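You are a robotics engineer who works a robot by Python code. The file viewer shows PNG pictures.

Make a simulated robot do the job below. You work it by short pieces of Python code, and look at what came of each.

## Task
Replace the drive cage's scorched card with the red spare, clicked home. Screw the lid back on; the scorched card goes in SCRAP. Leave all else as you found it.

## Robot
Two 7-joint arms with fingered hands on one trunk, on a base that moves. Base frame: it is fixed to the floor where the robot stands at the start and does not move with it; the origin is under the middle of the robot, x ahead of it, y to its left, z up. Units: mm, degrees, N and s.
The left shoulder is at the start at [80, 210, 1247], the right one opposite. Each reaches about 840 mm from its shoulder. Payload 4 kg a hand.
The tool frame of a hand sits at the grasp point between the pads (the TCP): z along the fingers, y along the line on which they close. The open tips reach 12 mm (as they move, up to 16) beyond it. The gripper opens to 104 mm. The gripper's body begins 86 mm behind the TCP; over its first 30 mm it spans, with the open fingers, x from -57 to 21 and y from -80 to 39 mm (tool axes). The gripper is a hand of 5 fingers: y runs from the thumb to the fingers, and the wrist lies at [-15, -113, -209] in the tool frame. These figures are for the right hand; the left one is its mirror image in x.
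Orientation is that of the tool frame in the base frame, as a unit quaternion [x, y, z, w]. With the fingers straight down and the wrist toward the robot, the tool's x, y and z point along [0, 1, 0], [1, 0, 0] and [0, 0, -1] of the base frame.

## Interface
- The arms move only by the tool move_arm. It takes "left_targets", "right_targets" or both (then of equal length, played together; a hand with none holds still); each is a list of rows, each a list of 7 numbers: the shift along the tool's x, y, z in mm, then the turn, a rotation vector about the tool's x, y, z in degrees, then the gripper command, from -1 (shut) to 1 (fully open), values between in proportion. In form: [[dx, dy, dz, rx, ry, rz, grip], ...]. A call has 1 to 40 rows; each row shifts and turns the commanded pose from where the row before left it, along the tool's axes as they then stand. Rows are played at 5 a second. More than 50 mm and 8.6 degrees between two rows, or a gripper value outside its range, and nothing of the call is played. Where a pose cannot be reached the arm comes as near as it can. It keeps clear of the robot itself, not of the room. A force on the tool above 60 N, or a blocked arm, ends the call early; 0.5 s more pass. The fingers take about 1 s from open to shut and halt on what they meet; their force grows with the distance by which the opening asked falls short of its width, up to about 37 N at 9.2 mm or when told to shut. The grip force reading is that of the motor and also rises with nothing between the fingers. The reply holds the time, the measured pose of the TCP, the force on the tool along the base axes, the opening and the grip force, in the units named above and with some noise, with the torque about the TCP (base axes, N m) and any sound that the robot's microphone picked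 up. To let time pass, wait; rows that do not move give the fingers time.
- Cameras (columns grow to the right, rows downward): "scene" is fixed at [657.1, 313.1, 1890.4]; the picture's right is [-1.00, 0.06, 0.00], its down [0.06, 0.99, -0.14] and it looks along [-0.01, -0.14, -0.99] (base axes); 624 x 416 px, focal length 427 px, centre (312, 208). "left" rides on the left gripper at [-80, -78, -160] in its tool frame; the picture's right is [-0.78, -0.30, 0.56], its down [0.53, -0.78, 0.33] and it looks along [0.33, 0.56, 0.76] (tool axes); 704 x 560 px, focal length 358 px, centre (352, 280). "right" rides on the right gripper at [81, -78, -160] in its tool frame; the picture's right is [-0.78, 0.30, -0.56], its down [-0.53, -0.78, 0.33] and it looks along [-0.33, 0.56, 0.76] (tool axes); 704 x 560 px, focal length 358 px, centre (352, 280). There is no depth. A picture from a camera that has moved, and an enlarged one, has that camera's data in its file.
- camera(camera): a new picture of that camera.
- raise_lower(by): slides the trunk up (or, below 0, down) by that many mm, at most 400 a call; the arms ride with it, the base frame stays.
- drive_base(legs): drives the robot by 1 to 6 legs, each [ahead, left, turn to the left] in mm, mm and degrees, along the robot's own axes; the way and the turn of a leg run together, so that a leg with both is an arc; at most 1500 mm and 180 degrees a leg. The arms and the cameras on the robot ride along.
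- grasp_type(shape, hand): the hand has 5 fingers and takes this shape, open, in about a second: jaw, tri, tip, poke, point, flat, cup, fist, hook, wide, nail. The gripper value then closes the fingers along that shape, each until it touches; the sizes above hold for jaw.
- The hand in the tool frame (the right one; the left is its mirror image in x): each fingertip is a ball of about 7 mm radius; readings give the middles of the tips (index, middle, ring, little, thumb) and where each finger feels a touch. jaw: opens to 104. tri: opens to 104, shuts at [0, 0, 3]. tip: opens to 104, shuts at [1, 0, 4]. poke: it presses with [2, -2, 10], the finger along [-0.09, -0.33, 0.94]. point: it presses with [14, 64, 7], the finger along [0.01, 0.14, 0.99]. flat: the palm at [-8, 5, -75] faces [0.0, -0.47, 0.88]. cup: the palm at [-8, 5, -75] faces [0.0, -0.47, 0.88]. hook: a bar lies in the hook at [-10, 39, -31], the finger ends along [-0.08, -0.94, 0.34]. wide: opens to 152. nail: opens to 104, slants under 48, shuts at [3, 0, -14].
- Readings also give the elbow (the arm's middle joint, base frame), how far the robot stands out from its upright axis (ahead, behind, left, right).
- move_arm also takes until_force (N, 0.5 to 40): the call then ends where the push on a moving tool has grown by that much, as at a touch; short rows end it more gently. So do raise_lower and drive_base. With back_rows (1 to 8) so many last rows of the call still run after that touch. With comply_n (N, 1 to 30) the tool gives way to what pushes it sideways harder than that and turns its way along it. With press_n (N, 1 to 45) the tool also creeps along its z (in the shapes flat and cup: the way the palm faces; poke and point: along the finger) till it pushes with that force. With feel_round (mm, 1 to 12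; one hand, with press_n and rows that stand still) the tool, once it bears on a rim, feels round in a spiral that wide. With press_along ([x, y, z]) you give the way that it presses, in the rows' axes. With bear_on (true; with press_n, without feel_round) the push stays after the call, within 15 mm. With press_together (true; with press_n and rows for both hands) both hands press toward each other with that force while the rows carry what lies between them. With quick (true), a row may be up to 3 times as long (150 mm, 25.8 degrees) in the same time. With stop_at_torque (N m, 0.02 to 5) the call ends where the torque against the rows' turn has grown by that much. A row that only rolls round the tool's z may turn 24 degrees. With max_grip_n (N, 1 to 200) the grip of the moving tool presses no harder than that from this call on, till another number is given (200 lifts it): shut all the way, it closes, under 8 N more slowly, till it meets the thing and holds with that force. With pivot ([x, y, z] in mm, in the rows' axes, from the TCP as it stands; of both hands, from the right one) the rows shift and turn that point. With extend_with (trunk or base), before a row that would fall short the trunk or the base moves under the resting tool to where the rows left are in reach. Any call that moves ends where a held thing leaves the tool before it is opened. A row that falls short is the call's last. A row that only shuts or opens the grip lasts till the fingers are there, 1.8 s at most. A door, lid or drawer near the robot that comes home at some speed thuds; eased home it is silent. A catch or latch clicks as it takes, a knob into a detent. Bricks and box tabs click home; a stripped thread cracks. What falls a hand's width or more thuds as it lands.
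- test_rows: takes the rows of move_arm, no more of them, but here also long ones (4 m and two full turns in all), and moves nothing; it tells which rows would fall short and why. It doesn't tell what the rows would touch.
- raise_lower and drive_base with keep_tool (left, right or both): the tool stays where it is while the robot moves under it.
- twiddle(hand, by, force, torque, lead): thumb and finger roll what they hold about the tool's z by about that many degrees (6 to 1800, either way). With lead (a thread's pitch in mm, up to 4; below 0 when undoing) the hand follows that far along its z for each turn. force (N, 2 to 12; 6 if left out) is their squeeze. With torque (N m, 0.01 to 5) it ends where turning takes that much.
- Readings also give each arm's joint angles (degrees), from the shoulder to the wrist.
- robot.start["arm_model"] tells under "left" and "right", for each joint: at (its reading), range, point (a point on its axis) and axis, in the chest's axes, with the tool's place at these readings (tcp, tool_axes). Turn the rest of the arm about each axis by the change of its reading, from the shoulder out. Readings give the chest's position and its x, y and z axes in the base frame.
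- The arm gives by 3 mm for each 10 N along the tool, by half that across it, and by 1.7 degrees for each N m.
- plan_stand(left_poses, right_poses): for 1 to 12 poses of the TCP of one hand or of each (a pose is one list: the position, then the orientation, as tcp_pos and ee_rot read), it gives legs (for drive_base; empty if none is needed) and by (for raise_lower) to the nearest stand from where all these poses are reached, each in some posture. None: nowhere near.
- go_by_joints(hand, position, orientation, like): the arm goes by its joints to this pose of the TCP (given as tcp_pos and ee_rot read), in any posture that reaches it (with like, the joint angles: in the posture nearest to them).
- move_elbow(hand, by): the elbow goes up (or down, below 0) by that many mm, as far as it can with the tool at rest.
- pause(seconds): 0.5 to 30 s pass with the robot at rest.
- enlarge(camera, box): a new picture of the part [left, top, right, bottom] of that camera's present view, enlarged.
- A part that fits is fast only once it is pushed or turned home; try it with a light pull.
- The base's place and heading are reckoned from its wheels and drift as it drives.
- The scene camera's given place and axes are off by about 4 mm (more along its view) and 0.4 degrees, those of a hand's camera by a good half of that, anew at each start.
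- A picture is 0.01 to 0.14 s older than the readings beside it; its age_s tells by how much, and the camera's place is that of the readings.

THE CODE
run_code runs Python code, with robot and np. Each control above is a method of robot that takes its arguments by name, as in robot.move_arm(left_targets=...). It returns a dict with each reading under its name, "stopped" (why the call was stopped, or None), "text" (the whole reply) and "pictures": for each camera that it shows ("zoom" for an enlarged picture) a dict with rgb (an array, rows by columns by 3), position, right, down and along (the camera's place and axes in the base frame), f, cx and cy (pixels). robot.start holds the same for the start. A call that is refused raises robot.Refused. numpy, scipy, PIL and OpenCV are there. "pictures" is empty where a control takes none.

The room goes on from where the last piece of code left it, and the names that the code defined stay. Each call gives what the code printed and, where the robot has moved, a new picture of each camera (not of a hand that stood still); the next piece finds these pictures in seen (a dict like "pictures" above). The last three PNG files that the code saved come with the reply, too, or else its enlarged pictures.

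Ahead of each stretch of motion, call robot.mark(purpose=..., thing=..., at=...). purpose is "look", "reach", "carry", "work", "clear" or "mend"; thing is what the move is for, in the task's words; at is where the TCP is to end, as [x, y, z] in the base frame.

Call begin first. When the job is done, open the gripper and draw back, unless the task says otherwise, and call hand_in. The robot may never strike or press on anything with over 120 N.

Request:
begin()

```text
The code runs in /workdir/runs/start0.
time: 0.0
left_tcp_pos: [321.4, 359.8, 992.2]
left_ee_rot: [0.707, 0.707, 0.0, -0.001]
left_wrist_force: [-0.5, 0.4, -0.5]
left_ft_torque: [0.03, 0.0, 0.04]
left_opening: 103.7
left_gripper_force: 0.0
left_shape: jaw
left_fingertips: [[-5.9, 58.8, 3.2], [11.5, 58.9, 4.1], [28.5, 59.4, -0.2], [43.6, 57.2, -19.2], [0.5, -58.5, 1.1]]
left_joint angles: [49.9, 12.2, 2.9, 131.1, 31.4, -115.2, -32.1]
left_elbow: [111.1, 241.8, 951.7]
right_tcp_pos: [492.2, -46.7, 996.8]
right_ee_rot: [0.707, 0.707, -0.002, 0.001]
right_wrist_force: [0.1, 0.9, -0.3]
right_ft_torque: [0.02, 0.0, -0.03]
right_opening: 103.7
right_gripper_force: 0.0
right_shape: jaw
right_fingertips: [[6.4, 57.3, 3.1], [-10.8, 58.2, 4.3], [-28.7, 58.6, 0.0], [-42.9, 56.9, -18.2], [-0.3, -59.1, 2.2]]
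right_joint angles: [-15.2, 31.1, -14.3, 105.4, -10.3, -102.7, 24.4]
right_elbow: [214.6, -176.9, 980.4]
trunk travel left (down, up): [-622.0, 218.0]
robot x, y, heading: [4.1, 2.5, -0.1]
stands out: [566.0, 270.0, 424.0, 288.0]
chest position: [3.1, 0.6, 1246.8]
chest axes: [[1.0, 0.0, -0.0019], [0.0, 1.0, -0.0007], [0.0019, 0.0007, 1.0]]
at 0 s; pictures: scene, right, left
```

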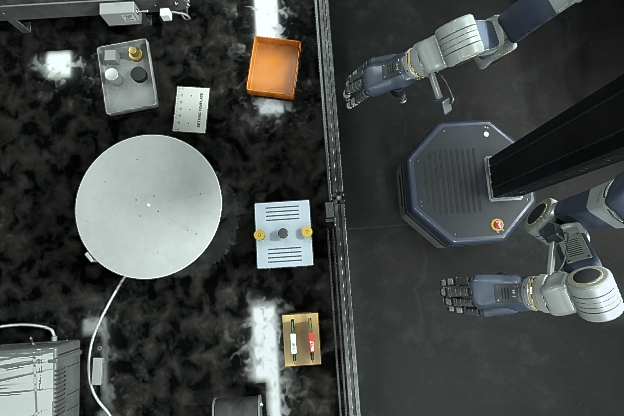

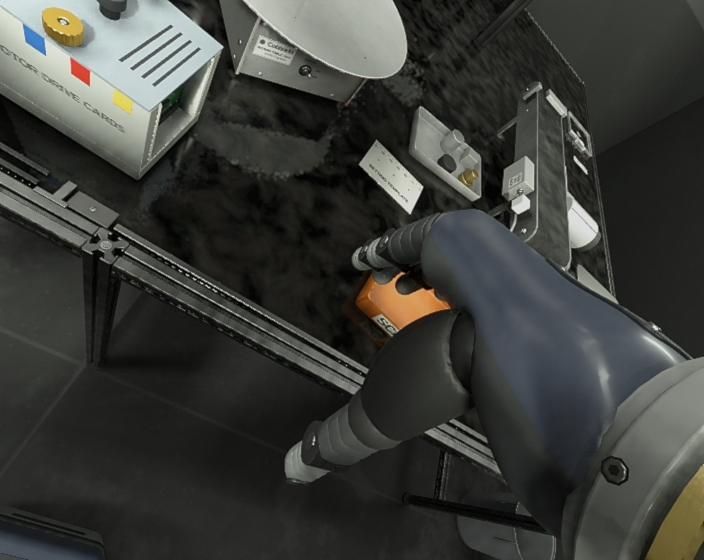

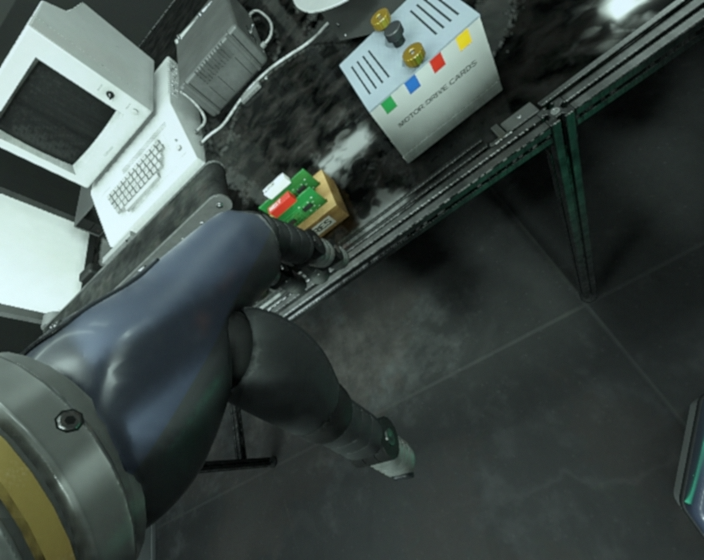

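```python
from PIL import Image
import numpy as np, json
print(robot.start.keys())
for k,v in robot.start['pictures'].items():
    print(k,{a:(b if a!='rgb' else b.shape) for a,b in v.items()})
print(json.dumps(robot.start['arm_model'],default=lambda o:np.array(o).tolist()))
z1=robot.enlarge(camera='scene',box=[232,185,336,285])
z2=robot.enlarge(camera='scene',box=[252,290,356,390])
z3=robot.enlarge(camera='scene',box=[222,20,326,120])
print(z1['text'])
print({a:(b if a!='rgb' else b.shape) for a,b in z1['pictures']['zoom'].items()})
```

```text
dict_keys(['stopped', 'text', 'time', 'left_tcp_pos', 'left_ee_rot', 'left_wrist_force', 'left_ft_torque', 'left_opening', 'left_gripper_force', 'left_shape', 'left_fingertips', 'left_joint angles', 'left_elbow', 'right_tcp_pos', 'right_ee_rot', 'right_wrist_force', 'right_ft_torque', 'right_opening', 'right_gripper_force', 'right_shape', 'right_fingertips', 'right_joint angles', 'right_elbow', 'trunk travel left (down, up)', 'robot x, y, heading', 'stands out', 'chest position', 'chest axes', 'pictures', 'arm_model'])
scene {'position': array([ 657.1,  313.1, 1890.4]), 'right': array([-0.9982,  0.0593,  0.    ]), 'down': array([ 0.0587,  0.9881, -0.1421]), 'along': array([-0.0084, -0.1419, -0.9898]), 'f': 427.1, 'cx': 312.0, 'cy': 208.0, 'age_s': 0.073, 'rgb': (416, 624, 3)}
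right {'position': array([ 413.2,   32.9, 1157.3]), 'right': array([ 0.2966, -0.7754,  0.5575]), 'down': array([-0.7774, -0.5351, -0.3307]), 'along': array([ 0.5548, -0.3353, -0.7614]), 'f': 357.6, 'cx': 352.0, 'cy': 280.0, 'age_s': 0.021, 'rgb': (560, 704, 3)}
left {'position': array([ 244.2,  278.4, 1153.3]), 'right': array([-0.2959, -0.7769, -0.5557]), 'down': array([-0.7773,  0.534 , -0.3327]), 'along': array([ 0.5553,  0.3335, -0.7619]), 'f': 357.6, 'cx': 352.0, 'cy': 280.0, 'age_s': 0.032, 'rgb': (560, 704, 3)}
{"left": {"at": [49.86, 12.22, 2.92, 131.12, 31.36, -115.23, -32.07], "range": [[-107.0, 107.0], [-66.0, 124.0], [-147.0, 147.0], [2.0, 147.0], [-164.0, 164.0], [-115.0, 115.0], [-172.0, 172.0]], "point": [[77.5, 209.1, 70.4], [77.6, 209.1, 0.4], [90.1, 223.7, -87.5], [107.3, 242.3, -297.0], [131.4, 275.6, -207.9], [203.5, 373.5, -44.1], [245.8, 373.6, -99.9]], "axis": [[-0.0019, -0.0007, 1.0], [0.7644, -0.6447, 0.001], [-0.1383, -0.1625, 0.977], [0.7955, -0.6058, 0.0119], [-0.3534, -0.4798, -0.8031], [0.4231, -0.8476, 0.3202], [-0.6041, -0.0005, 0.7969]], "slides": [false, false, false, false, false, false, false], "tcp": [317.6, 358.7, -253.0], "tool_axes": [[0.0001, 1.0, 0.0007], [1.0, -0.0001, 0.0028], [0.0028, 0.0007, -1.0]]}, "right": {"at": [-15.16, 31.15, -14.31, 105.36, -10.28, -102.67, 24.37], "range": [[-107.0, 107.0], [-66.0, 124.0], [-147.0, 147.0], [2.0, 147.0], [-164.0, 164.0], [-115.0, 115.0], [-172.0, 172.0]], "point": [[77.5, -210.9, 70.1], [77.6, -210.9, 0.1], [122.7, -198.7, -76.8], [213.2, -179.2, -266.4], [254.9, -145.6, -184.3], [372.4, -63.4, -39.2], [414.7, -63.4, -95.0]], "axis": [[0.0019, 0.0007, -1.0], [0.2615, -0.9652, -0.0002], [0.5009, 0.1359, -0.8548], [0.4574, -0.88, 0.1281], [0.5759, 0.4029, 0.7114], [0.3291, -0.9108, 0.2494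], [0.6038, 0.0, -0.7971]], "slides": [false, false, false, false, false, false, false], "tcp": [486.4, -48.4, -248.1], "tool_axes": [[-0.0002, 1.0, -0.0002], [1.0, 0.0002, 0.0025], [0.0025, -0.0002, -1.0]]}}
4.16 times; it has an f, cx and cy of its own
{'position': array([ 657.1,  313.1, 1890.4]), 'right': array([-0.9982,  0.0593,  0.    ]), 'down': array([ 0.0587,  0.9881, -0.1421]), 'along': array([-0.0084, -0.1419, -0.9898]), 'f': 1776.6, 'cx': 428.5, 'cy': 95.7, 'age_s': 0.073, 'rgb': (416, 624, 3)}
at 0 s; pictures: 002_zoom.png, 003_zoom.png, 004_zoom.png
```

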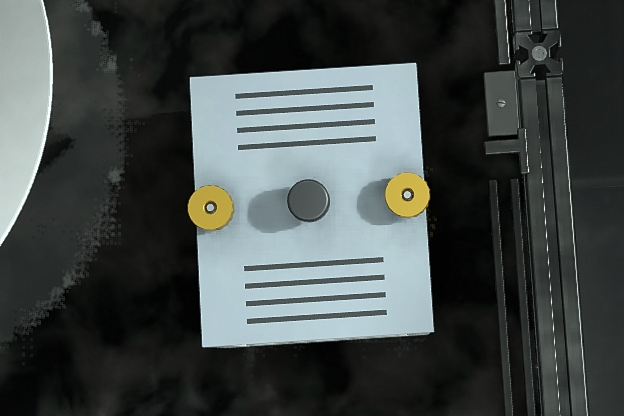

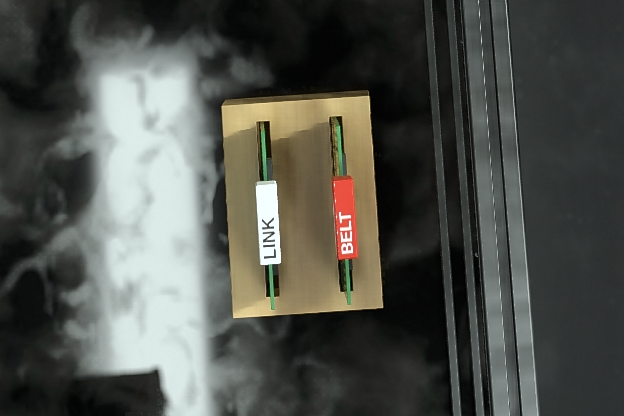

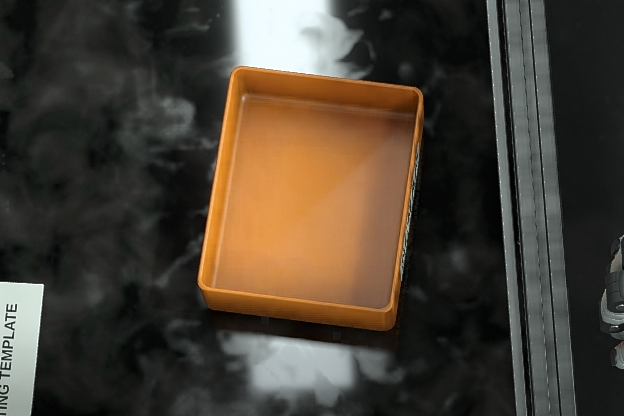

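```python
S0=robot.start['pictures']
Z={'cage_s':z1['pictures']['zoom'],'spare_s':z2['pictures']['zoom'],'bin_s':z3['pictures']['zoom']}
Z['cage_r']=robot.enlarge(camera='right',box=[0,0,240,190])['pictures']['zoom']
Z['cage_l']=robot.enlarge(camera='left',box=[320,0,530,170])['pictures']['zoom']
Z['spare_l']=robot.enlarge(camera='left',box=[245,150,365,250])['pictures']['zoom']
for k,v in Z.items(): print(k,v['rgb'].shape,v['f'],v['cx'],v['cy'])
```

```text
cage_s (416, 624, 3) 1776.6 428.5 95.7
spare_s (416, 624, 3) 1776.6 345.3 -341.1
bin_s (416, 624, 3) 1776.6 470.1 782.1
cage_r (560, 704, 3) 1049.0 1032.5 821.3
cage_l (560, 704, 3) 1178.0 111.5 922.4
spare_l (560, 704, 3) 2002.6 615.2 728.0
at 0 s; pictures: 005_zoom.png, 006_zoom.png, 007_zoom.png
```

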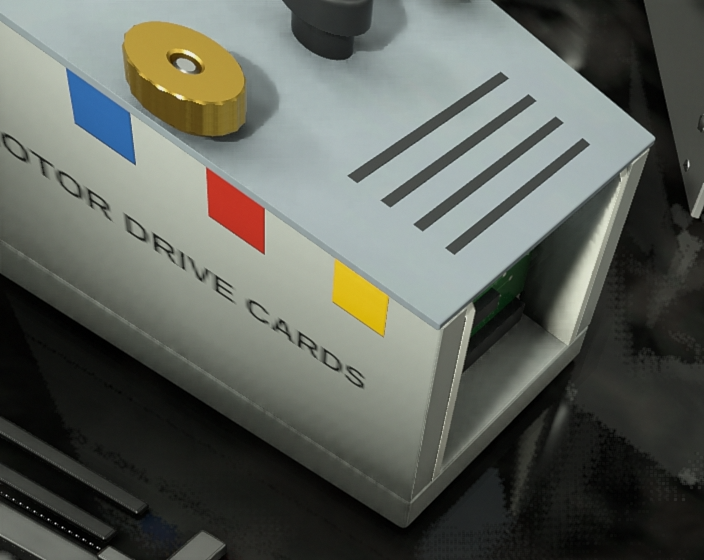

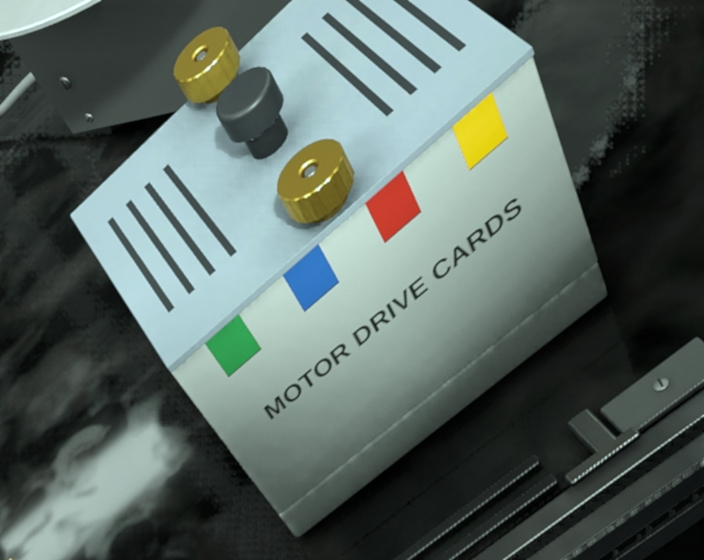

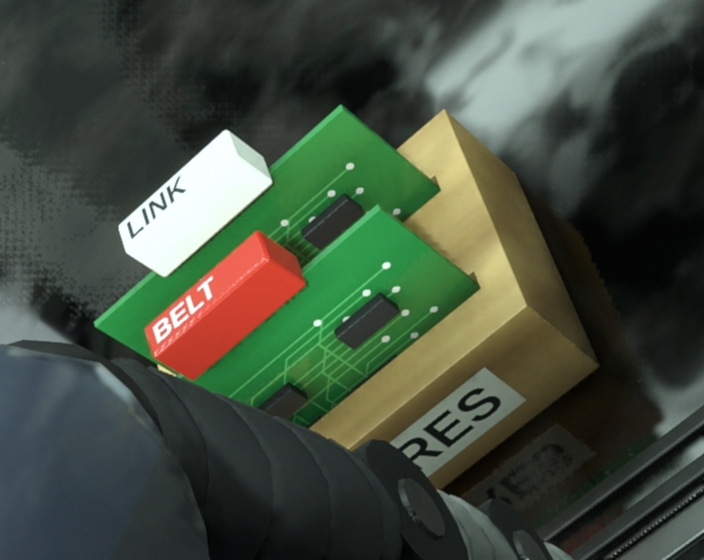

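```python
from scipy.spatial.transform import Rotation as Rot
np.set_printoptions(precision=1,suppress=True)
def ray(p,uv):
    d=np.array(p['along'])+np.array(p['right'])*(uv[0]-p['cx'])/p['f']+np.array(p['down'])*(uv[1]-p['cy'])/p['f']
    return np.array(p['position'],float),d/np.linalg.norm(d)
def tri(*obs):
    A=np.zeros((3,3));b=np.zeros(3);rs=[ray(p,uv) for p,uv in obs]
    for o,d in rs:
        M=np.eye(3)-np.outer(d,d);A+=M;b+=M@o
    x=np.linalg.solve(A,b)
    return x,np.array([np.linalg.norm(np.cross(x-o,d)) for o,d in rs])
def onz(p,uv,z):
    o,d=ray(p,uv);return o+d*(z-o[2])/d[2]
def proj(p,x):
    v=np.array(x,float)-p['position'];a=v@p['along']
    return np.array([p['cx']+p['f']*(v@p['right'])/a,p['cy']+p['f']*(v@p['down'])/a])
s,r,l=Z['cage_s'],Z['cage_r'],Z['cage_l']
print('near -y',tri((s,(416,63)),(r,(440,327)),(l,(533,50))))
print('far -y',tri((s,(190,77)),(r,(655,139))))
print('near +y',tri((s,(434,332)),(l,(171,369))))
print('far +y',tri((s,(202,347)),(l,(71,215))))
print('near nut',tri((s,(407,195)),(r,(184,63)),(l,(310,171))))
print('far nut',tri((s,(210,207)),(l,(200,54))))
print('knob',tri((s,(308,200)),(l,(248,95))))
print('bottom near -y',tri((r,(403,527)),(l,(607,295))))
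s,l=Z['spare_s'],Z['spare_l']
print('red top -y far',tri((s,(333,177)),(l,(257,231))))
print('red top -y near',tri((s,(352,176)),(l,(269,258))))
print('red top +y near',tri((s,(358,259)),(l,(153,355))))
print('red top +y far',tri((s,(338,260)),(l,(145,329))))
print('card top -y',tri((s,(339,125)),(l,(378,207))))
print('block near -y',tri((s,(370,96)),(l,(527,306))))
print('block far -y',tri((s,(221,105)),(l,(444,110))))
```

```text
near -y (array([653.3, 144.9, 866.8]), array([2.2, 1.8, 2.6]))
far -y (array([786.7, 147. , 864.9]), array([0.2, 0.2]))
near +y (array([653.5, 300.3, 866.8]), array([2.3, 2.3]))
far +y (array([785.9, 301.2, 868.3]), array([2.1, 2.1]))
near nut (array([662.6, 223.4, 883.4]), array([2.2, 2.3, 2.8]))
far nut (array([775.8, 223.3, 884.8]), array([1.9, 1.9]))
knob (array([719.9, 222.3, 889. ]), array([2.6, 2.6]))
bottom near -y (array([650. , 144.5, 759.3]), array([0.7, 0.7]))
red top -y far (array([673.1, 460.9, 842.8]), array([0.4, 0.4]))
red top -y near (array([662.3, 460.8, 841.7]), array([0.8, 0.8]))
red top +y near (array([662.2, 505.4, 842.1]), array([2., 2.]))
red top +y far (array([673.4, 505.7, 842. ]), array([1.6, 1.6]))
card top -y (array([668.4, 433.1, 827. ]), array([1.3, 1.3]))
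block near -y (array([649.1, 421.5, 784. ]), array([1.8, 1.8]))
block far -y (array([739.6, 421.8, 783.8]), array([1.4, 1.4]))
at 0 s; pictures: none, as the robot has not moved
```

```python
sc=S0['scene']
print('bin rim',[onz(Z['bin_s'],uv,800) for uv in [(233,66),(424,88),(392,313),(198,288)]])
print('edge',[onz(sc,uv,757) for uv in [(316,20),(328,200),(343,400),(330,20),(343,200),(360,400)]])
print('disc',[onz(sc,uv,840) for uv in [(222,205),(76,205),(148,135),(148,279)]])
print('template',[onz(sc,uv,757) for uv in [(177,86),(209,88),(206,133),(173,130)]])
from scipy.optimize import least_squares
AM=robot.start['arm_model']
def fk(h,q):
    m=AM[h];R=np.eye(3);t=np.zeros(3);pts=[]
    for i in range(7):
        a=np.array(m['axis'][i]);p=np.array(m['point'][i])
        pts.append(R@p+t)
        Ri=Rot.from_rotvec(a/np.linalg.norm(a)*np.radians(q[i]-m['at'][i])).as_matrix()
        t=t+R@(p-Ri@p);R=R@Ri
    return R@np.array(m['tcp'])+t,R@np.array(m['tool_axes']).T,pts
def Rz(yaw,tilt=0):
    R0=np.array([[0,1,0],[1,0,0],[0,0,-1.]]).T
    return Rot.from_euler('z',yaw,degrees=True).as_matrix()@R0@Rot.from_euler('x',tilt,degrees=True).as_matrix()
def ik(h,p,R,chest,q0=None):
    m=AM[h];rg=np.array(m['range']);mid=rg.mean(1);half=(rg[:,1]-rg[:,0])/2
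    q0=np.clip(np.array(m['at'] if q0 is None else q0),rg[:,0]+1,rg[:,1]-1)
    def f(q):
        P,Q,_=fk(h,q)
        return np.r_[P+chest-p,Rot.from_matrix(Q@R.T).as_rotvec()*300,((q-mid)/half)**3*1.0]
    r=least_squares(f,q0,bounds=(rg[:,0],rg[:,1]))
    return r.x,np.linalg.norm(r.fun[:6])
for dx,dy,dz in [(150,180,0),(200,180,0),(200,180,-60),(150,180,-60)]:
    ch=np.array([3+dx,dy,1247+dz]);print('stand',dx,dy,dz)
    for h,n,p,yaw in [('left','farnut',(776,223,878),-30),('left','nearnut',(663,223,878),-30),('left','spare',(668,483,835),0),('left','slot',(720,203,930),-90),('left','slot',(720,203,840),-90),
                      ('right','farnut',(776,223,878),30),('right','nearnut',(663,223,878),30),('right','slot',(720,203,930),90),('right','bin',(720,-190,840),60),('right','lid',(720,20,785),30),('right','spare',(668,483,835),0)]:
        q,e=ik(h,np.array(p),Rz(yaw),ch);print('  ',h,n,q,round(e,1))
```

```text
bin rim [array([ 775.4, -327.8,  800. ]), array([ 650.8, -304.9,  800. ]), array([ 680. , -151.1,  800. ]), array([ 804.2, -175.5,  800. ])]
edge [array([ 603.8, -391.3,  757. ]), array([603.3, 131.5, 757. ]), array([598.5, 642.9, 757. ]), array([ 563.8, -388.9,  757. ]), array([563. , 133.9, 757. ]), array([555.8, 645.4, 757. ])]
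disc [array([871.2, 141.7, 840. ]), array([1233.7,  120.2,  840. ]), array([1054. ,  -49.8,  840. ]), array([1055.8,  312.7,  840. ])]
template [array([1003.8, -215.7,  757. ]), array([ 914.6, -204.5,  757. ]), array([926.1, -74.7, 757. ]), array([1016.6,  -88.7,  757. ])]
stand 150 180 0
   left farnut [ 16.4  51.3 -59.6  62.7  39.8 -56.9   4.6] 0.0
   left nearnut [ 32.4  37.3 -71.   91.7  27.3 -66.8  14.2] 0.0
   left spare [ 36.7  15.2 -22.3  89.6  14.8 -67.9 -14.4] 0.0
   left slot [ 16.2  65.7 -66.5  52.3  89.5 -74.1 -63.7] 0.0
   left slot [ 10.9  56.5 -59.   41.6  82.  -69.8 -74.7] 0.0
   right farnut [  1.   53.9 -54.7  54.2  33.7 -55.7  12.7] 0.0
   right nearnut [ 13.7  42.2 -67.9  83.8  22.8 -66.6  27.5] 0.0
   right slot [  8.8  65.7 -63.4  48.9  86.4 -72.5 -60.8] 0.0
   right bin [ 48.   58.2 -59.2  37.7  84.8 -74.7 -83.9] 0.0
   right lid [ 33.5  29.7 -49.9  68.8  35.5 -54.3 -22.5] 0.0
   right spare [-57.2  69.7  25.7   2.  -63.2 -52.8  74.3] 24.7
stand 200 180 0
   left farnut [ 23.9  46.  -65.7  76.7  34.9 -61.   10.8] 0.0
   left nearnut [ 35.5  22.5 -66.9 102.   17.3 -73.2   7.4] 0.0
   left spare [ 30.8   5.7  -9.8  99.3  14.1 -70.4 -21.3] 0.0
   left slot [ 24.7  63.  -73.4  68.8  88.6 -71.5 -54.9] 0.0
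   left slot [ 21.2  51.8 -69.   59.5  80.6 -67.8 -65.3] 0.0
   right farnut [  7.5  49.  -61.9  68.8  29.6 -60.5  20.9] 0.0
   right nearnut [ 16.   33.  -67.8  93.9  14.8 -72.2  27.6] 0.0
   right slot [ 16.9  62.8 -70.9  65.7  85.5 -69.9 -51.1] 0.0
   right bin [ 61.1  53.9 -67.7  54.3  85.  -75.  -78.7] 0.0
   right lid [ 36.4  17.2 -43.2  80.8  28.  -60.  -27.7] 0.0
   right spare [-61.2  69.2  -1.7   2.  -36.8 -57.5  78.4] 4.2
stand 200 180 -60
   left farnut [ 26.9  58.8 -73.8  81.7  44.8 -64.1  19.3] 0.0
   left nearnut [ 39.7  56.5 -88.7 107.4  36.9 -70.   36.2] 0.0
   left spare [ 42.2  11.6 -23.2 106.3  15.4 -81.4 -15.4] 0.0
   left slot [ 25.2  70.6 -72.9  71.8  93.9 -74.5 -49.9] 0.0
   left slot [ 24.   59.1 -72.6  66.3  85.9 -70.2 -58. ] 0.0
   right farnut [ 11.1  60.5 -70.8  73.8  39.7 -64.7  27.8] 0.0
   right nearnut [ 20.   60.2 -86.3  99.   33.9 -72.2  48.6] 0.0
   right slot [ 17.6  70.4 -71.   68.8  90.7 -73.1 -46.1] 0.0
   right bin [ 64.1  60.8 -71.7  61.3  90.8 -77.2 -71.6] 0.0
   right lid [ 45.9  25.1 -57.6  89.3  31.9 -67.  -17. ] 0.0
   right spare [-54.9  69.4 -44.2  17.6   5.2 -70.4  76. ] 0.0
stand 150 180 -60
   left farnut [ 19.7  60.7 -66.7  67.9  47.6 -61.4  10.8] 0.0
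   left nearnut [ 34.5  57.1 -82.   96.7  40.7 -67.4  28.8] 0.0
   left spare [ 48.5  22.7 -38.1  96.3  19.1 -77.1  -6. ] 0.0
   left slot [ 17.5  72.5 -67.5  55.7  94.  -77.4 -58.5] 0.0
   left slot [ 15.   62.4 -64.9  49.6  87.  -72.6 -66.9] 0.0
   right farnut [  4.8  62.3 -62.6  59.7  41.6 -61.2  17.9] 0.0
   right nearnut [ 17.   59.7 -79.6  88.8  36.6 -68.9  39.3] 0.0
   right slot [ 10.3  72.4 -65.1  52.4  90.8 -75.9 -55.6] 0.0
   right bin [ 52.3  63.8 -65.1  46.1  90.3 -77.5 -76.1] 0.0
   right lid [ 40.3  37.5 -61.3  77.4  39.9 -60.3 -12.4] 0.0
   right spare [-57.3  75.3  20.3   2.  -55.6 -58.9  70.2] 10.4
at 0 s; pictures: none, as the robot has not moved
```

```python
robot.mark(purpose='reach',thing="drive cage's lid nut",at=[702,123,997])
r=robot.drive_base(legs=[[210,170,0]])
print(r['text'])
r=robot.grasp_type(shape='tip',hand='right')
print(r['text'])
```

```text
time: 2.5
left_tcp_pos: [534.8, 526.6, 992.6]
left_ee_rot: [0.71, 0.704, -0.002, -0.001]
left_wrist_force: [-0.1, -0.2, -0.3]
left_ft_torque: [-0.03, 0.01, -0.02]
left_opening: 103.7
left_gripper_force: 0.2
left_shape: jaw
left_fingertips: [[-5.9, 58.8, 3.2], [11.5, 58.9, 4.1], [28.5, 59.4, -0.2], [43.6, 57.2, -19.2], [0.5, -58.5, 1.1]]
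left_joint angles: [49.8, 12.3, 2.9, 131.1, 31.4, -115.3, -32.0]
left_elbow: [322.1, 407.4, 948.0]
right_tcp_pos: [700.7, 117.4, 996.1]
right_ee_rot: [0.709, 0.705, 0.0, 0.0]
right_wrist_force: [0.2, 0.2, 0.5]
right_ft_torque: [-0.02, -0.02, 0.01]
right_opening: 103.7
right_gripper_force: 0.0
right_shape: jaw
right_fingertips: [[6.4, 57.3, 3.1], [-10.8, 58.2, 4.3], [-28.7, 58.6, 0.0], [-42.9, 56.9, -18.2], [-0.3, -59.1, 2.2]]
right_joint angles: [-15.2, 31.2, -14.3, 105.4, -10.3, -102.8, 24.4]
right_elbow: [426.8, -11.4, 978.1]
trunk travel left (down, up): [-622.0, 218.0]
robot x, y, heading: [210.2, 168.3, -0.5]
stands out: [566.0, 270.0, 424.0, 288.0]
chest position: [214.1, 169.6, 1246.2]
chest axes: [[1.0, -0.0063, -0.0019], [0.0063, 1.0, -0.0007], [0.0019, 0.0007, 1.0]]
time: 3.4
left_tcp_pos: [534.7, 526.5, 992.5]
left_ee_rot: [0.71, 0.704, -0.002, -0.001]
left_wrist_force: [-0.3, 0.8, 0.1]
left_ft_torque: [-0.01, 0.01, 0.02]
left_opening: 103.7
left_gripper_force: 0.1
left_shape: jaw
left_fingertips: [[-5.9, 58.8, 3.2], [11.5, 58.9, 4.1], [28.5, 59.4, -0.2], [43.6, 57.2, -19.2], [0.5, -58.5, 1.1]]
left_joint angles: [49.8, 12.2, 2.9, 131.1, 31.3, -115.3, -32.0]
left_elbow: [322.3, 413.2, 950.5]
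right_tcp_pos: [700.6, 117.3, 996.0]
right_ee_rot: [0.71, 0.704, 0.0, -0.001]
right_wrist_force: [0.2, 0.9, 0.2]
right_ft_torque: [0.01, -0.03, 0.02]
right_opening: 103.2
right_gripper_force: 0.1
right_shape: tip
right_fingertips: [[1.0, 58.0, 3.6], [-8.5, -2.9, -45.8], [-24.2, -7.0, -53.5], [-36.5, -9.5, -56.5], [-0.3, -59.1, 2.2]]
right_joint angles: [-15.2, 31.2, -14.3, 105.3, -10.3, -102.7, 24.4]
right_elbow: [426.8, -11.4, 978.1]
trunk travel left (down, up): [-622.0, 218.0]
robot x, y, heading: [210.1, 168.3, -0.5]
stands out: [557.0, 270.0, 424.0, 288.0]
chest position: [214.0, 169.6, 1246.2]
chest axes: [[1.0, -0.0063, -0.0019], [0.0063, 1.0, -0.0007], [0.0019, 0.0007, 1.0]]
at 3 s; pictures: scene, right, left
```

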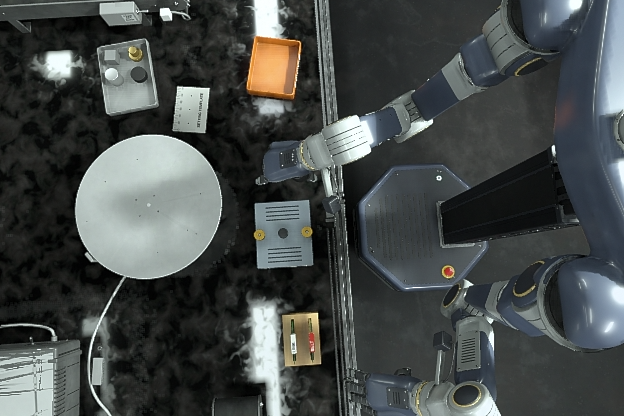

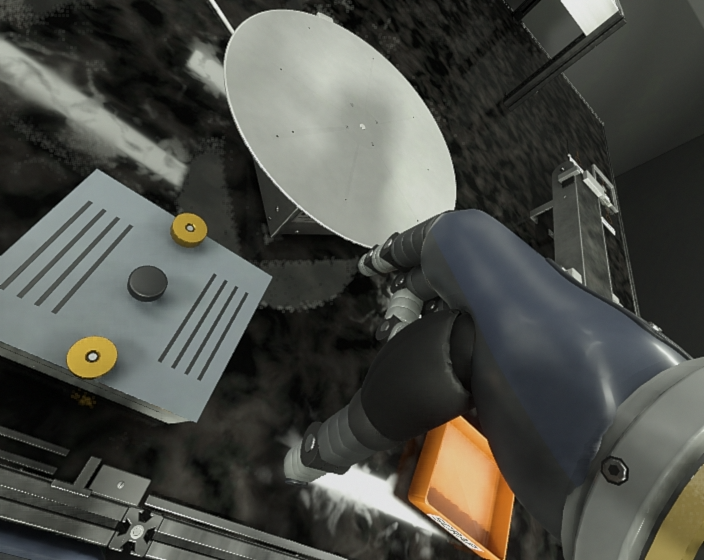

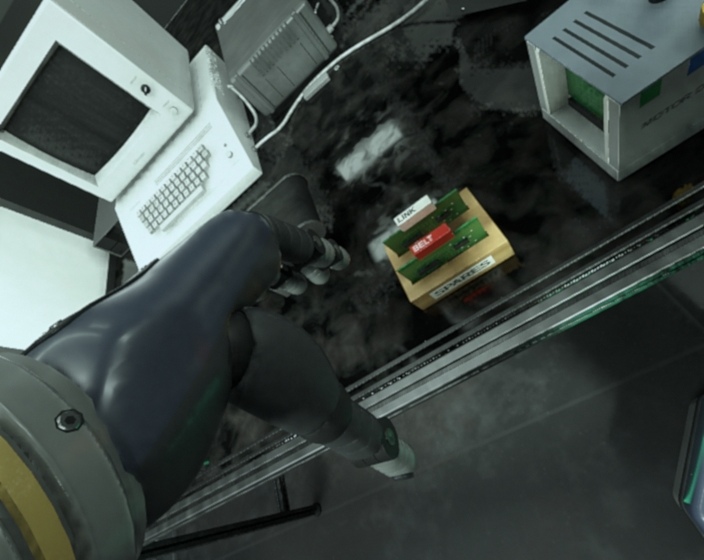

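```python
P1=dict(seen)
Z['r1']=robot.enlarge(camera='right',box=[40,190,280,400])['pictures']['zoom']
Z['l1']=robot.enlarge(camera='left',box=[370,175,530,315])['pictures']['zoom']
Z['l1c']=robot.enlarge(camera='left',box=[504,0,704,190])['pictures']['zoom']
for k in ['r1','l1','l1c']: v=Z[k];print(k,v['position'],v['f'],v['cx'],v['cy'])
```

```text
r1 [ 624.9  197.1 1157.2] 953.6 864.0 240.0
l1 [ 456.   444.9 1152.2] 1430.5 -40.0 420.0
l1c [ 456.   444.9 1152.2] 1054.0 -333.5 825.3
at 3 s; pictures: 011_zoom.png, 012_zoom.png, 013_zoom.png
```

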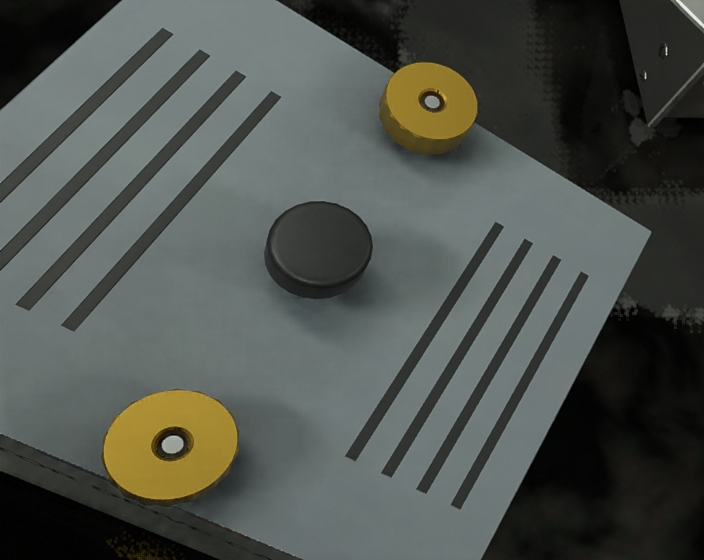

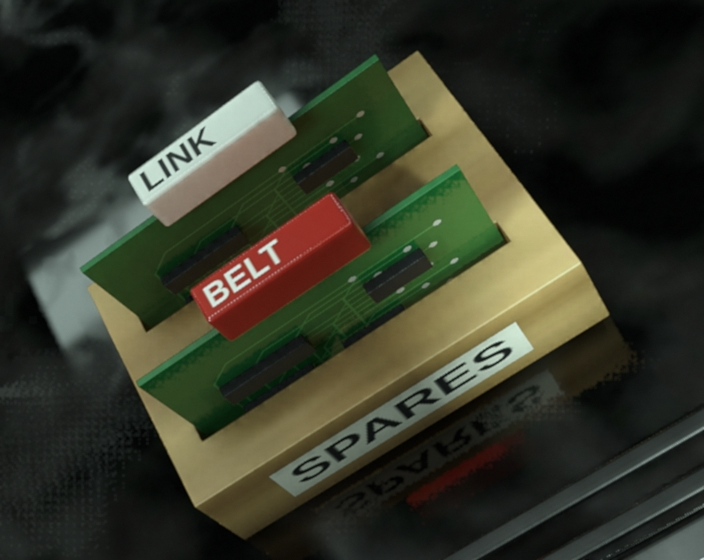

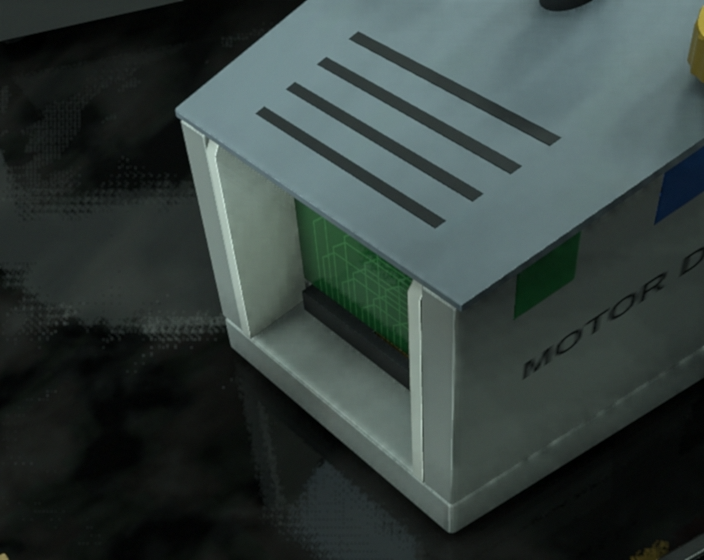

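```python
r1=Z['r1'];s=Z['cage_s']
for n,uv,uvs in [('near',(172.5,443.5),(407,195)),('far',(432,100.5),(210,207)),('knob',(320,243),(308,200)),('far -y',(651,233),(190,77))]:
    print(n,[onz(r1,uv,z) for z in ((880,885) if n in('near','far') else (866,890,895))],tri((r1,uv),(s,uvs)))
print('near, two right views',tri((r1,(172.5,443.5)),(Z['cage_r'],(184,63))))
print('far -y, two right views',tri((r1,(651,233)),(Z['cage_r'],(655,139))))
p=P1['right']
print('corners',[onz(p,uv,866) for uv in [(98,169),(272,278),(196,421)]])
lc=Z['l1c']
print('l corners',tri((lc,(176,111)),(Z['cage_l'],(71,215))),tri((lc,(462,305)),(Z['cage_l'],(171,369))),tri((lc,(451,533)),(Z['cage_l'],(299,537))))
print(onz(lc,(176,111),866),onz(lc,(462,305),866))
# nut size
a,b=onz(r1,(104,450),884),onz(r1,(238,438),884);print(np.linalg.norm(a-b))
print('bin',[onz(p,uv,800) for uv in [(428,420),(422,500),(463,416),(512,490)]])

def pose(r,h): return np.array(r[h+'_tcp_pos'],float),Rot.from_quat(r[h+'_ee_rot']).as_matrix()
def gcmd(w): return float(np.clip(2*w/104-1,-1,1))
from scipy.interpolate import CubicSpline,PchipInterpolator
def rows_from(p0,R0,ps,Rs,gs):
    rows=[];p,R=np.array(p0,float),R0
    for P,Q,g in zip(ps,Rs,gs):
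        rows.append(list(R.T@(P-p))+list(np.degrees(Rot.from_matrix(R.T@Q).as_rotvec()))+[float(g)]);p,R=np.array(P,float),Q
    return [[float(v) for v in x] for x in rows]
def path(p0,R0,g0,way,n=None,step=35,dang=7.0,ease=True):
    # way: list of (p,R,g); smooth curve through them, resampled
    P=np.array([p0]+[w[0] for w in way],float);Rs=[R0]+[w[1] for w in way];G=[g0]+[w[2] for w in way]
    d=[max(np.linalg.norm(P[i+1]-P[i])/step,np.degrees(Rot.from_matrix(Rs[i].T@Rs[i+1]).magnitude())/dang,1e-3) for i in range(len(way))]
    t=np.r_[0,np.cumsum(d)]
    f=PchipInterpolator(t,P) if len(way)>1 else (lambda x:P[0]+(P[1]-P[0])*x/t[-1])
    from scipy.spatial.transform import Slerp
    sl=Slerp(t,Rot.from_matrix(np.array(Rs)))
    N=n or max(1,int(np.ceil(t[-1])))
    while True:
        u=np.arange(1,N+1)/N
        if ease and N>2: u=0.65*u+0.35*(0.5-0.5*np.cos(np.pi*u))
        ts=np.clip(u*t[-1],0,t[-1])
        rows=rows_from(p0,R0,[f(x) for x in ts],[sl(x).as_matrix() for x in ts],np.interp(ts,t,G))
        a=np.array(rows)
        if (np.linalg.norm(a[:,:3],axis=1).max()<=48 and np.linalg.norm(a[:,3:6],axis=1).max()<=8.4) or n: return rows
        N+=1
last=r
def brief(r,h):
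    p,R=pose(r,h)
    yaw=np.degrees(np.arctan2(R[1,1],R[0,1]))
    print(h,'t',r['time'],'p',p,'yaw %.1f'%yaw,'z-axis',np.round(R[:,2],3).tolist(),'F',r[h+'_wrist_force'],'T',r[h+'_ft_torque'],'open',r[h+'_opening'],'gf',r[h+'_gripper_force'],'stopped',r['stopped'])
    print('  tips',r[h+'_fingertips'],'q',r[h+'_joint angles'])
    known=('time','left_','right_','trunk','robot x','stands','chest')
    for ln in r['text'].split('\n'):
        if not ln.startswith(known) or 'touch' in ln: print('  >>',ln)
G={'left':1.0,'right':1.0}
def go(h,way,n=None,step=35,dang=7.0,ease=True,extra=0,**kw):
    global last
    p,R=pose(last,h)
    rows=path(p,R,G[h],way,n,step,dang,ease)
    rows+= [[0,0,0,0,0,0,rows[-1][6]]]*extra
    last=robot.move_arm(**{h+'_targets':rows},**kw);G[h]=rows[-1][6];brief(last,h);return last
```

```text
near [array([663.7, 221.9, 880. ]), array([663. , 221.5, 885. ])] (array([664.7, 223.3, 869. ]), array([0.6, 0.6]))
far [array([777.9, 223. , 880. ]), array([775.2, 222.6, 885. ])] (array([776.8, 223.9, 881.2]), array([1.1, 1.1]))
knob [array([727.9, 224.7, 866. ]), array([719.4, 222.4, 890. ]), array([717.7, 221.9, 895. ])] (array([720.8, 223.7, 884.5]), array([0.9, 0.9]))
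far -y [array([787.1, 143.8, 866. ]), array([773.7, 148.2, 890. ]), array([770.9, 149.2, 895. ])] (array([786.5, 145.6, 866.9]), array([1.5, 1.5]))
near, two right views (array([662.2, 223.2, 882.3]), array([1.9, 1.9]))
far -y, two right views (array([785. , 145.3, 867.4]), array([1.5, 1.5]))
corners [array([786.6, 301.2, 866. ]), array([786.4, 143.7, 866. ]), array([654.8, 143.3, 866. ])]
l corners (array([787.6, 299.5, 866.9]), array([0.6, 0.6])) (array([656.4, 298.1, 864.9]), array([0.1, 0.1])) (array([658.9, 297.6, 749.8]), array([0.2, 0.2]))
[787.8 299.7 866. ] [655.8 298.5 866. ]
25.121136246900097
bin [array([ 767.7, -132.3,  800. ]), array([ 678.8, -144.5,  800. ]), array([ 798. , -194.2,  800. ]), array([ 738.6, -308.3,  800. ])]
at 3 s; pictures: none, as the robot has not moved
```

```python
robot.mark(purpose='reach',thing="lid's near thumb nut",at=[663,222,880])
r=go('right',[(np.array([663,222,915.]),Rz(30),gcmd(44))],step=28)
Z['r2']=robot.enlarge(camera='right',box=[240,230,480,470])['pictures']['zoom']
```

```text
right t 5.6 p [664.2 220.5 914.8] yaw 30.1 z-axis [0.002, -0.001, -1.0] F [-0.5, 0.9, 0.4] T [0.0, -0.03, 0.01] open 44.5 gf 0.0 stopped None
  tips [[0.5, 28.6, 4.6], [-9.1, -4.4, -47.9], [-23.8, -7.6, -55.8], [-37.5, -8.2, -61.9], [0.2, -30.3, 2.7]] q [-18.8, 22.1, -20.0, 98.4, 1.6, -82.4, 9.7]
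  >> right joints allow a turn about the tool's z of: [170.0, -190.0]
at 6 s; pictures: scene, right, 015_zoom.png
```

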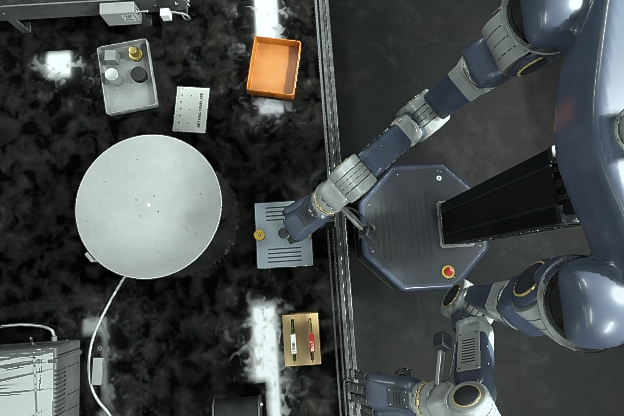

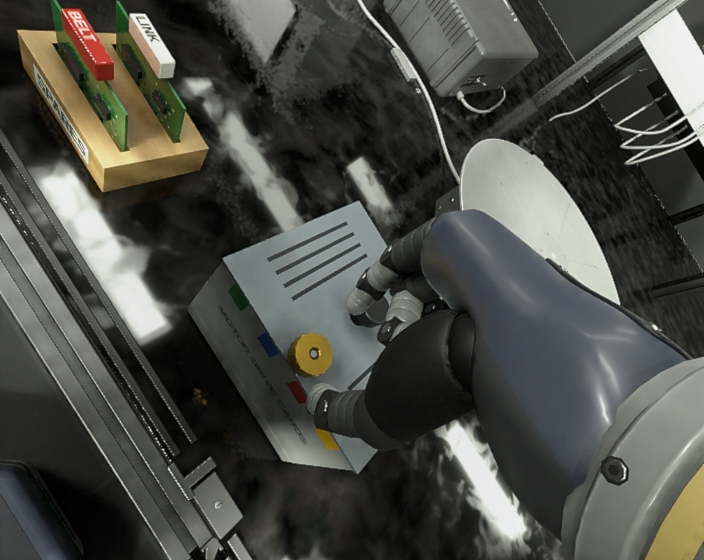

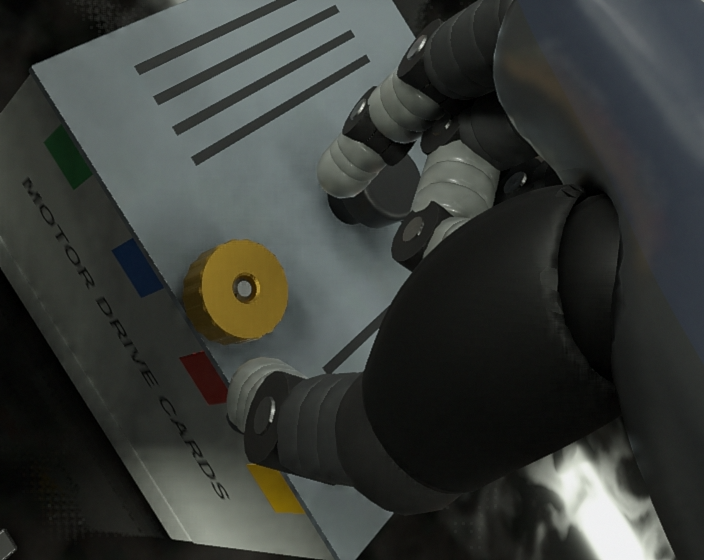

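```python
P2=dict(seen);r2=Z['r2']
print(r2['position'],r2['f'],r2['cx'],r2['cy'])
print('near',tri((r1,(172.5,443.5)),(r2,(246.5,287.5))),onz(r2,(246.5,287.5),883))
print('corner far +y',tri((P1['right'],(98,169)),(P2['right'],(359,201))))
print('corner near +y',onz(r2,(31,67),866.5))
# fingertip check for camera offset
p,R=pose(last,'right')
for t in (last['right_fingertips'][0],last['right_fingertips'][4]): print(proj(r2,p+R@np.array(t)))
import cv2
def show(p,pts,name,scale=1):
    im=np.ascontiguousarray(p['rgb']).copy()
    if scale!=1: im=cv2.resize(im,None,fx=scale,fy=scale,interpolation=cv2.INTER_CUBIC)
    for x in pts:
        u=proj(p,x)*scale;cv2.circle(im,(int(round(u[0]*16)),int(round(u[1]*16))),24,(255,0,255),-1,cv2.LINE_AA,4)
    Image.fromarray(im).save(name)
def circ(c,rad,n=36): return [np.array(c)+rad*np.array([np.cos(a),np.sin(a),0]) for a in np.linspace(0,2*np.pi,n,endpoint=False)]
c=onz(r2,(246.5,287.5),883)
def ball(p,c,rad=7):
    d=c-p['position'];d/=np.linalg.norm(d);a=np.cross(d,[0,0,1.]);a/=np.linalg.norm(a);b=np.cross(d,a)
    return [c+rad*(np.cos(t)*a+np.sin(t)*b) for t in np.linspace(0,2*np.pi,24,endpoint=False)]
show(r2,circ(c,12.5)+circ(c-[0,0,10],12.5)+ball(r2,p+R@np.array(last['right_fingertips'][0]))+ball(r2,p+R@np.array(last['right_fingertips'][4])),'a.png',1.5)
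```

```text
[ 556.7  250.9 1074. ] 834.4 333.3 116.7
near (array([663.5, 222.2, 883.4]), array([0.7, 0.7])) [664.1 222.7 883. ]
corner far +y (array([786.8, 301.8, 866. ]), array([0.6, 0.6]))
corner near +y [653.2 301.3 866.5]
[341.5 173.9]
[266.3 399.1]
at 6 s; pictures: a.png
```

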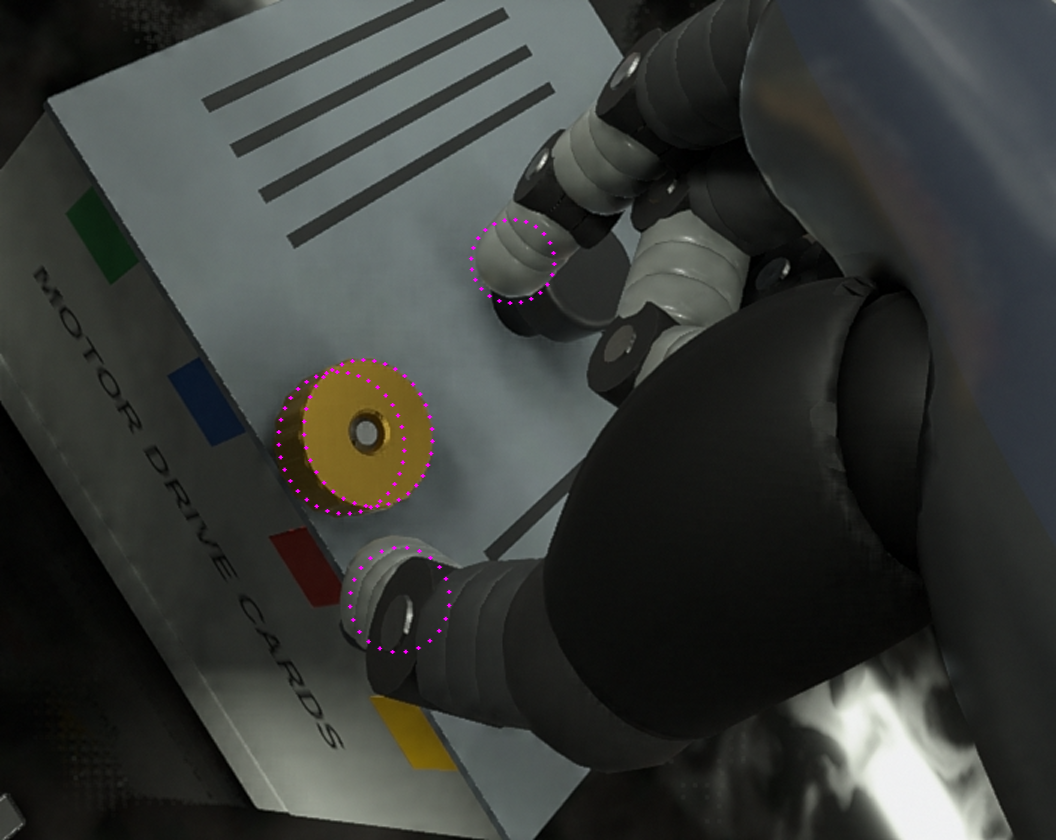

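```python
NEAR=np.array([663.6,222.3,881.5])
r=go('right',[(NEAR,Rz(30),gcmd(34))],n=3)
robot.mark(purpose='work',thing="lid's near thumb nut",at=[663.6,222.3,885])
last=robot.twiddle(hand='right',by=-720,force=8,lead=-1.0);brief(last,'right')
Z['r3']=robot.enlarge(camera='right',box=[270,260,450,420])['pictures']['zoom']
```

```text
right t 6.7 p [663.9 222.5 882.5] yaw 30.1 z-axis [0.002, -0.001, -1.0] F [-0.1, 0.0, 0.6] T [0.02, 0.0, 0.0] open 30.7 gf 0.0 stopped None
  tips [[-0.5, 23.8, 4.1], [-8.8, -3.7, -46.7], [-24.9, -6.8, -55.6], [-36.3, -7.8, -61.5], [0.3, -24.5, 3.1]] q [-18.8, 18.9, -20.4, 95.2, 0.5, -76.3, 9.8]
  >> right joints allow a turn about the tool's z of: [170.0, -180.0]
right t 79.8 p [663.6 220.8 885.5] yaw 28.9 z-axis [-0.009, -0.007, -1.0] F [-0.7, 0.8, 0.7] T [-0.02, 0.0, 0.02] open 29.1 gf 0.0 stopped None
  tips [[0.6, 23.5, 4.1], [-8.2, -4.1, -46.1], [-24.7, -6.9, -55.2], [-35.4, -8.0, -63.4], [0.3, -22.6, 3.0]] q [-20.1, 19.6, -19.1, 95.4, -0.3, -78.0, 10.9]
  >> fingers rolled: -720.0
  >> strokes: 8
at 80 s; pictures: scene, right, 019_zoom.png
```

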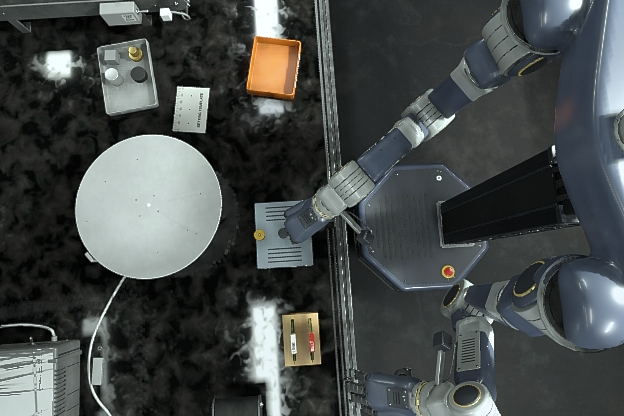

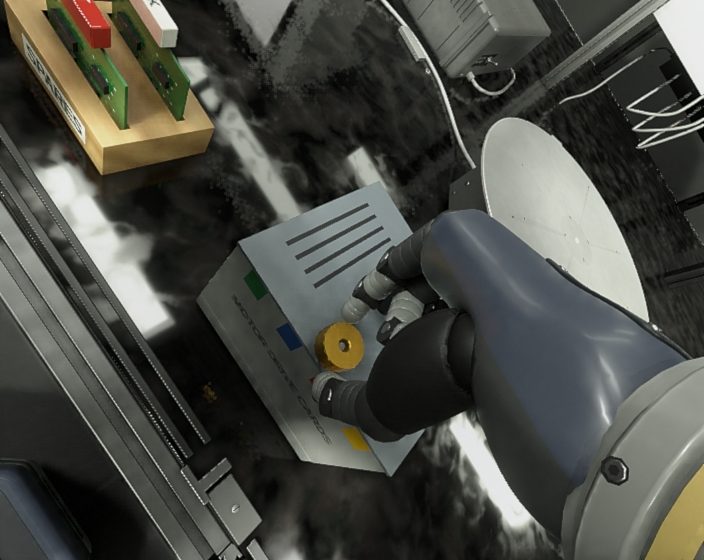

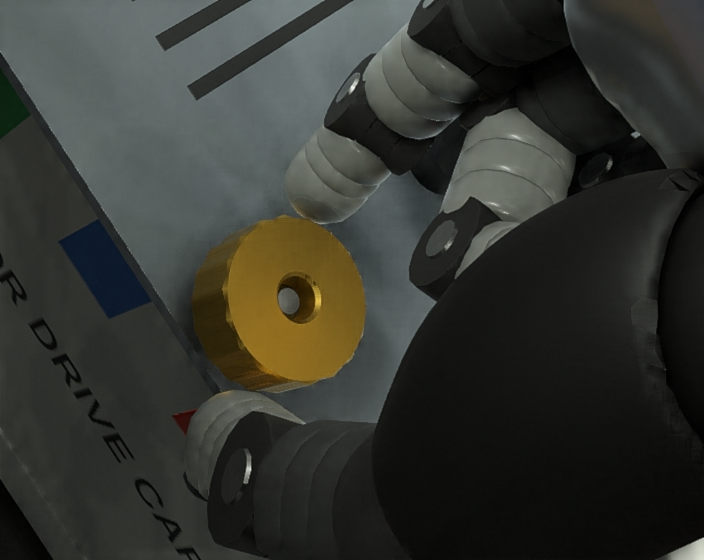

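```python
def onaxis(p,uv,xy):
    o,d=ray(p,uv);t=((np.array(xy)-o[:2])@d[:2])/(d[:2]@d[:2]);return o+t*d
r3=Z['r3']
print('top before',onaxis(r2,(246.5,287.5),NEAR[:2]),'stud',onaxis(r2,(244,288.5),NEAR[:2]))
print('top now',onaxis(r3,(299,297),NEAR[:2]),'stud',onaxis(r3,(287.5,300),NEAR[:2]))
print(last['text'])
```

```text
top before [663.7 222.8 883.7] stud [663.7 222.8 882.4]
top now [663.6 222.3 886.7] stud [663.6 222.4 883.5]
time: 79.8
left_tcp_pos: [534.7, 526.6, 992.4]
left_ee_rot: [0.71, 0.704, -0.002, -0.001]
left_wrist_force: [-0.5, 0.5, 0.7]
left_mean force: [-0.03, -0.14, 0.16]
left_ft_torque: [0.02, -0.02, 0.03]
left_opening: 103.7
left_gripper_force: 0.0
left_shape: jaw
left_fingertips: [[-5.9, 58.8, 3.2], [11.5, 58.9, 4.1], [28.5, 59.4, -0.2], [43.6, 57.2, -19.2], [0.5, -58.5, 1.1]]
left_joint angles: [49.8, 12.3, 2.9, 131.1, 31.3, -115.3, -32.0]
left_elbow: [322.3, 413.2, 950.5]
right_tcp_pos: [663.6, 220.8, 885.5]
right_ee_rot: [0.508, 0.861, -0.005, -0.002]
right_wrist_force: [-0.7, 0.8, 0.7]
right_mean force: [0.1, -0.07, -0.24]
right_ft_torque: [-0.02, 0.0, 0.02]
right_opening: 29.1
right_gripper_force: 0.0
right_shape: tip
right_fingertips: [[0.6, 23.5, 4.1], [-8.2, -4.1, -46.1], [-24.7, -6.9, -55.2], [-35.4, -8.0, -63.4], [0.3, -22.6, 3.0]]
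right_joint angles: [-20.1, 19.6, -19.1, 95.4, -0.3, -78.0, 10.9]
right_elbow: [371.6, -20.5, 957.7]
trunk travel left (down, up): [-622.0, 218.0]
robot x, y, heading: [210.1, 168.3, -0.5]
stands out: [504.0, 270.0, 424.0, 292.0]
chest position: [213.8, 169.7, 1246.2]
chest axes: [[1.0, -0.0063, -0.0017], [0.0063, 1.0, -0.0008], [0.0017, 0.0008, 1.0]]
fingers rolled: -720.0
strokes: 8
at 80 s; pictures: none, as the robot has not moved
```

```python
last=robot.twiddle(hand='right',by=-1800,force=8,lead=-1.0);brief(last,'right')
Z['r4']=robot.enlarge(camera='right',box=[270,260,450,420])['pictures']['zoom']
```

```text
right t 131.0 p [661.9 223.4 894.1] yaw -170.7 z-axis [-0.015, -0.005, -1.0] F [0.9, 0.3, -1.1] T [0.0, -0.05, 0.01] open 22.5 gf 7.9 stopped it has come off its thread and is still held
  tips [[-0.1, 17.5, 3.8], [-7.6, -2.7, -57.9], [-25.3, -4.0, -64.8], [-36.8, -4.8, -70.8], [0.4, -17.9, 2.7]] q [-24.9, 68.9, -46.0, 19.5, 61.8, -115.7, -147.4]
  >> right_touch: [[0.5, 11.9, 3.7], -, -, -, [0.6, -12.7, 3.4]]
  >> fingers rolled: -700.0
  >> strokes: 5
  >> stopped: it has come off its thread and is still held
at 131 s; pictures: scene, right, 022_zoom.png
```

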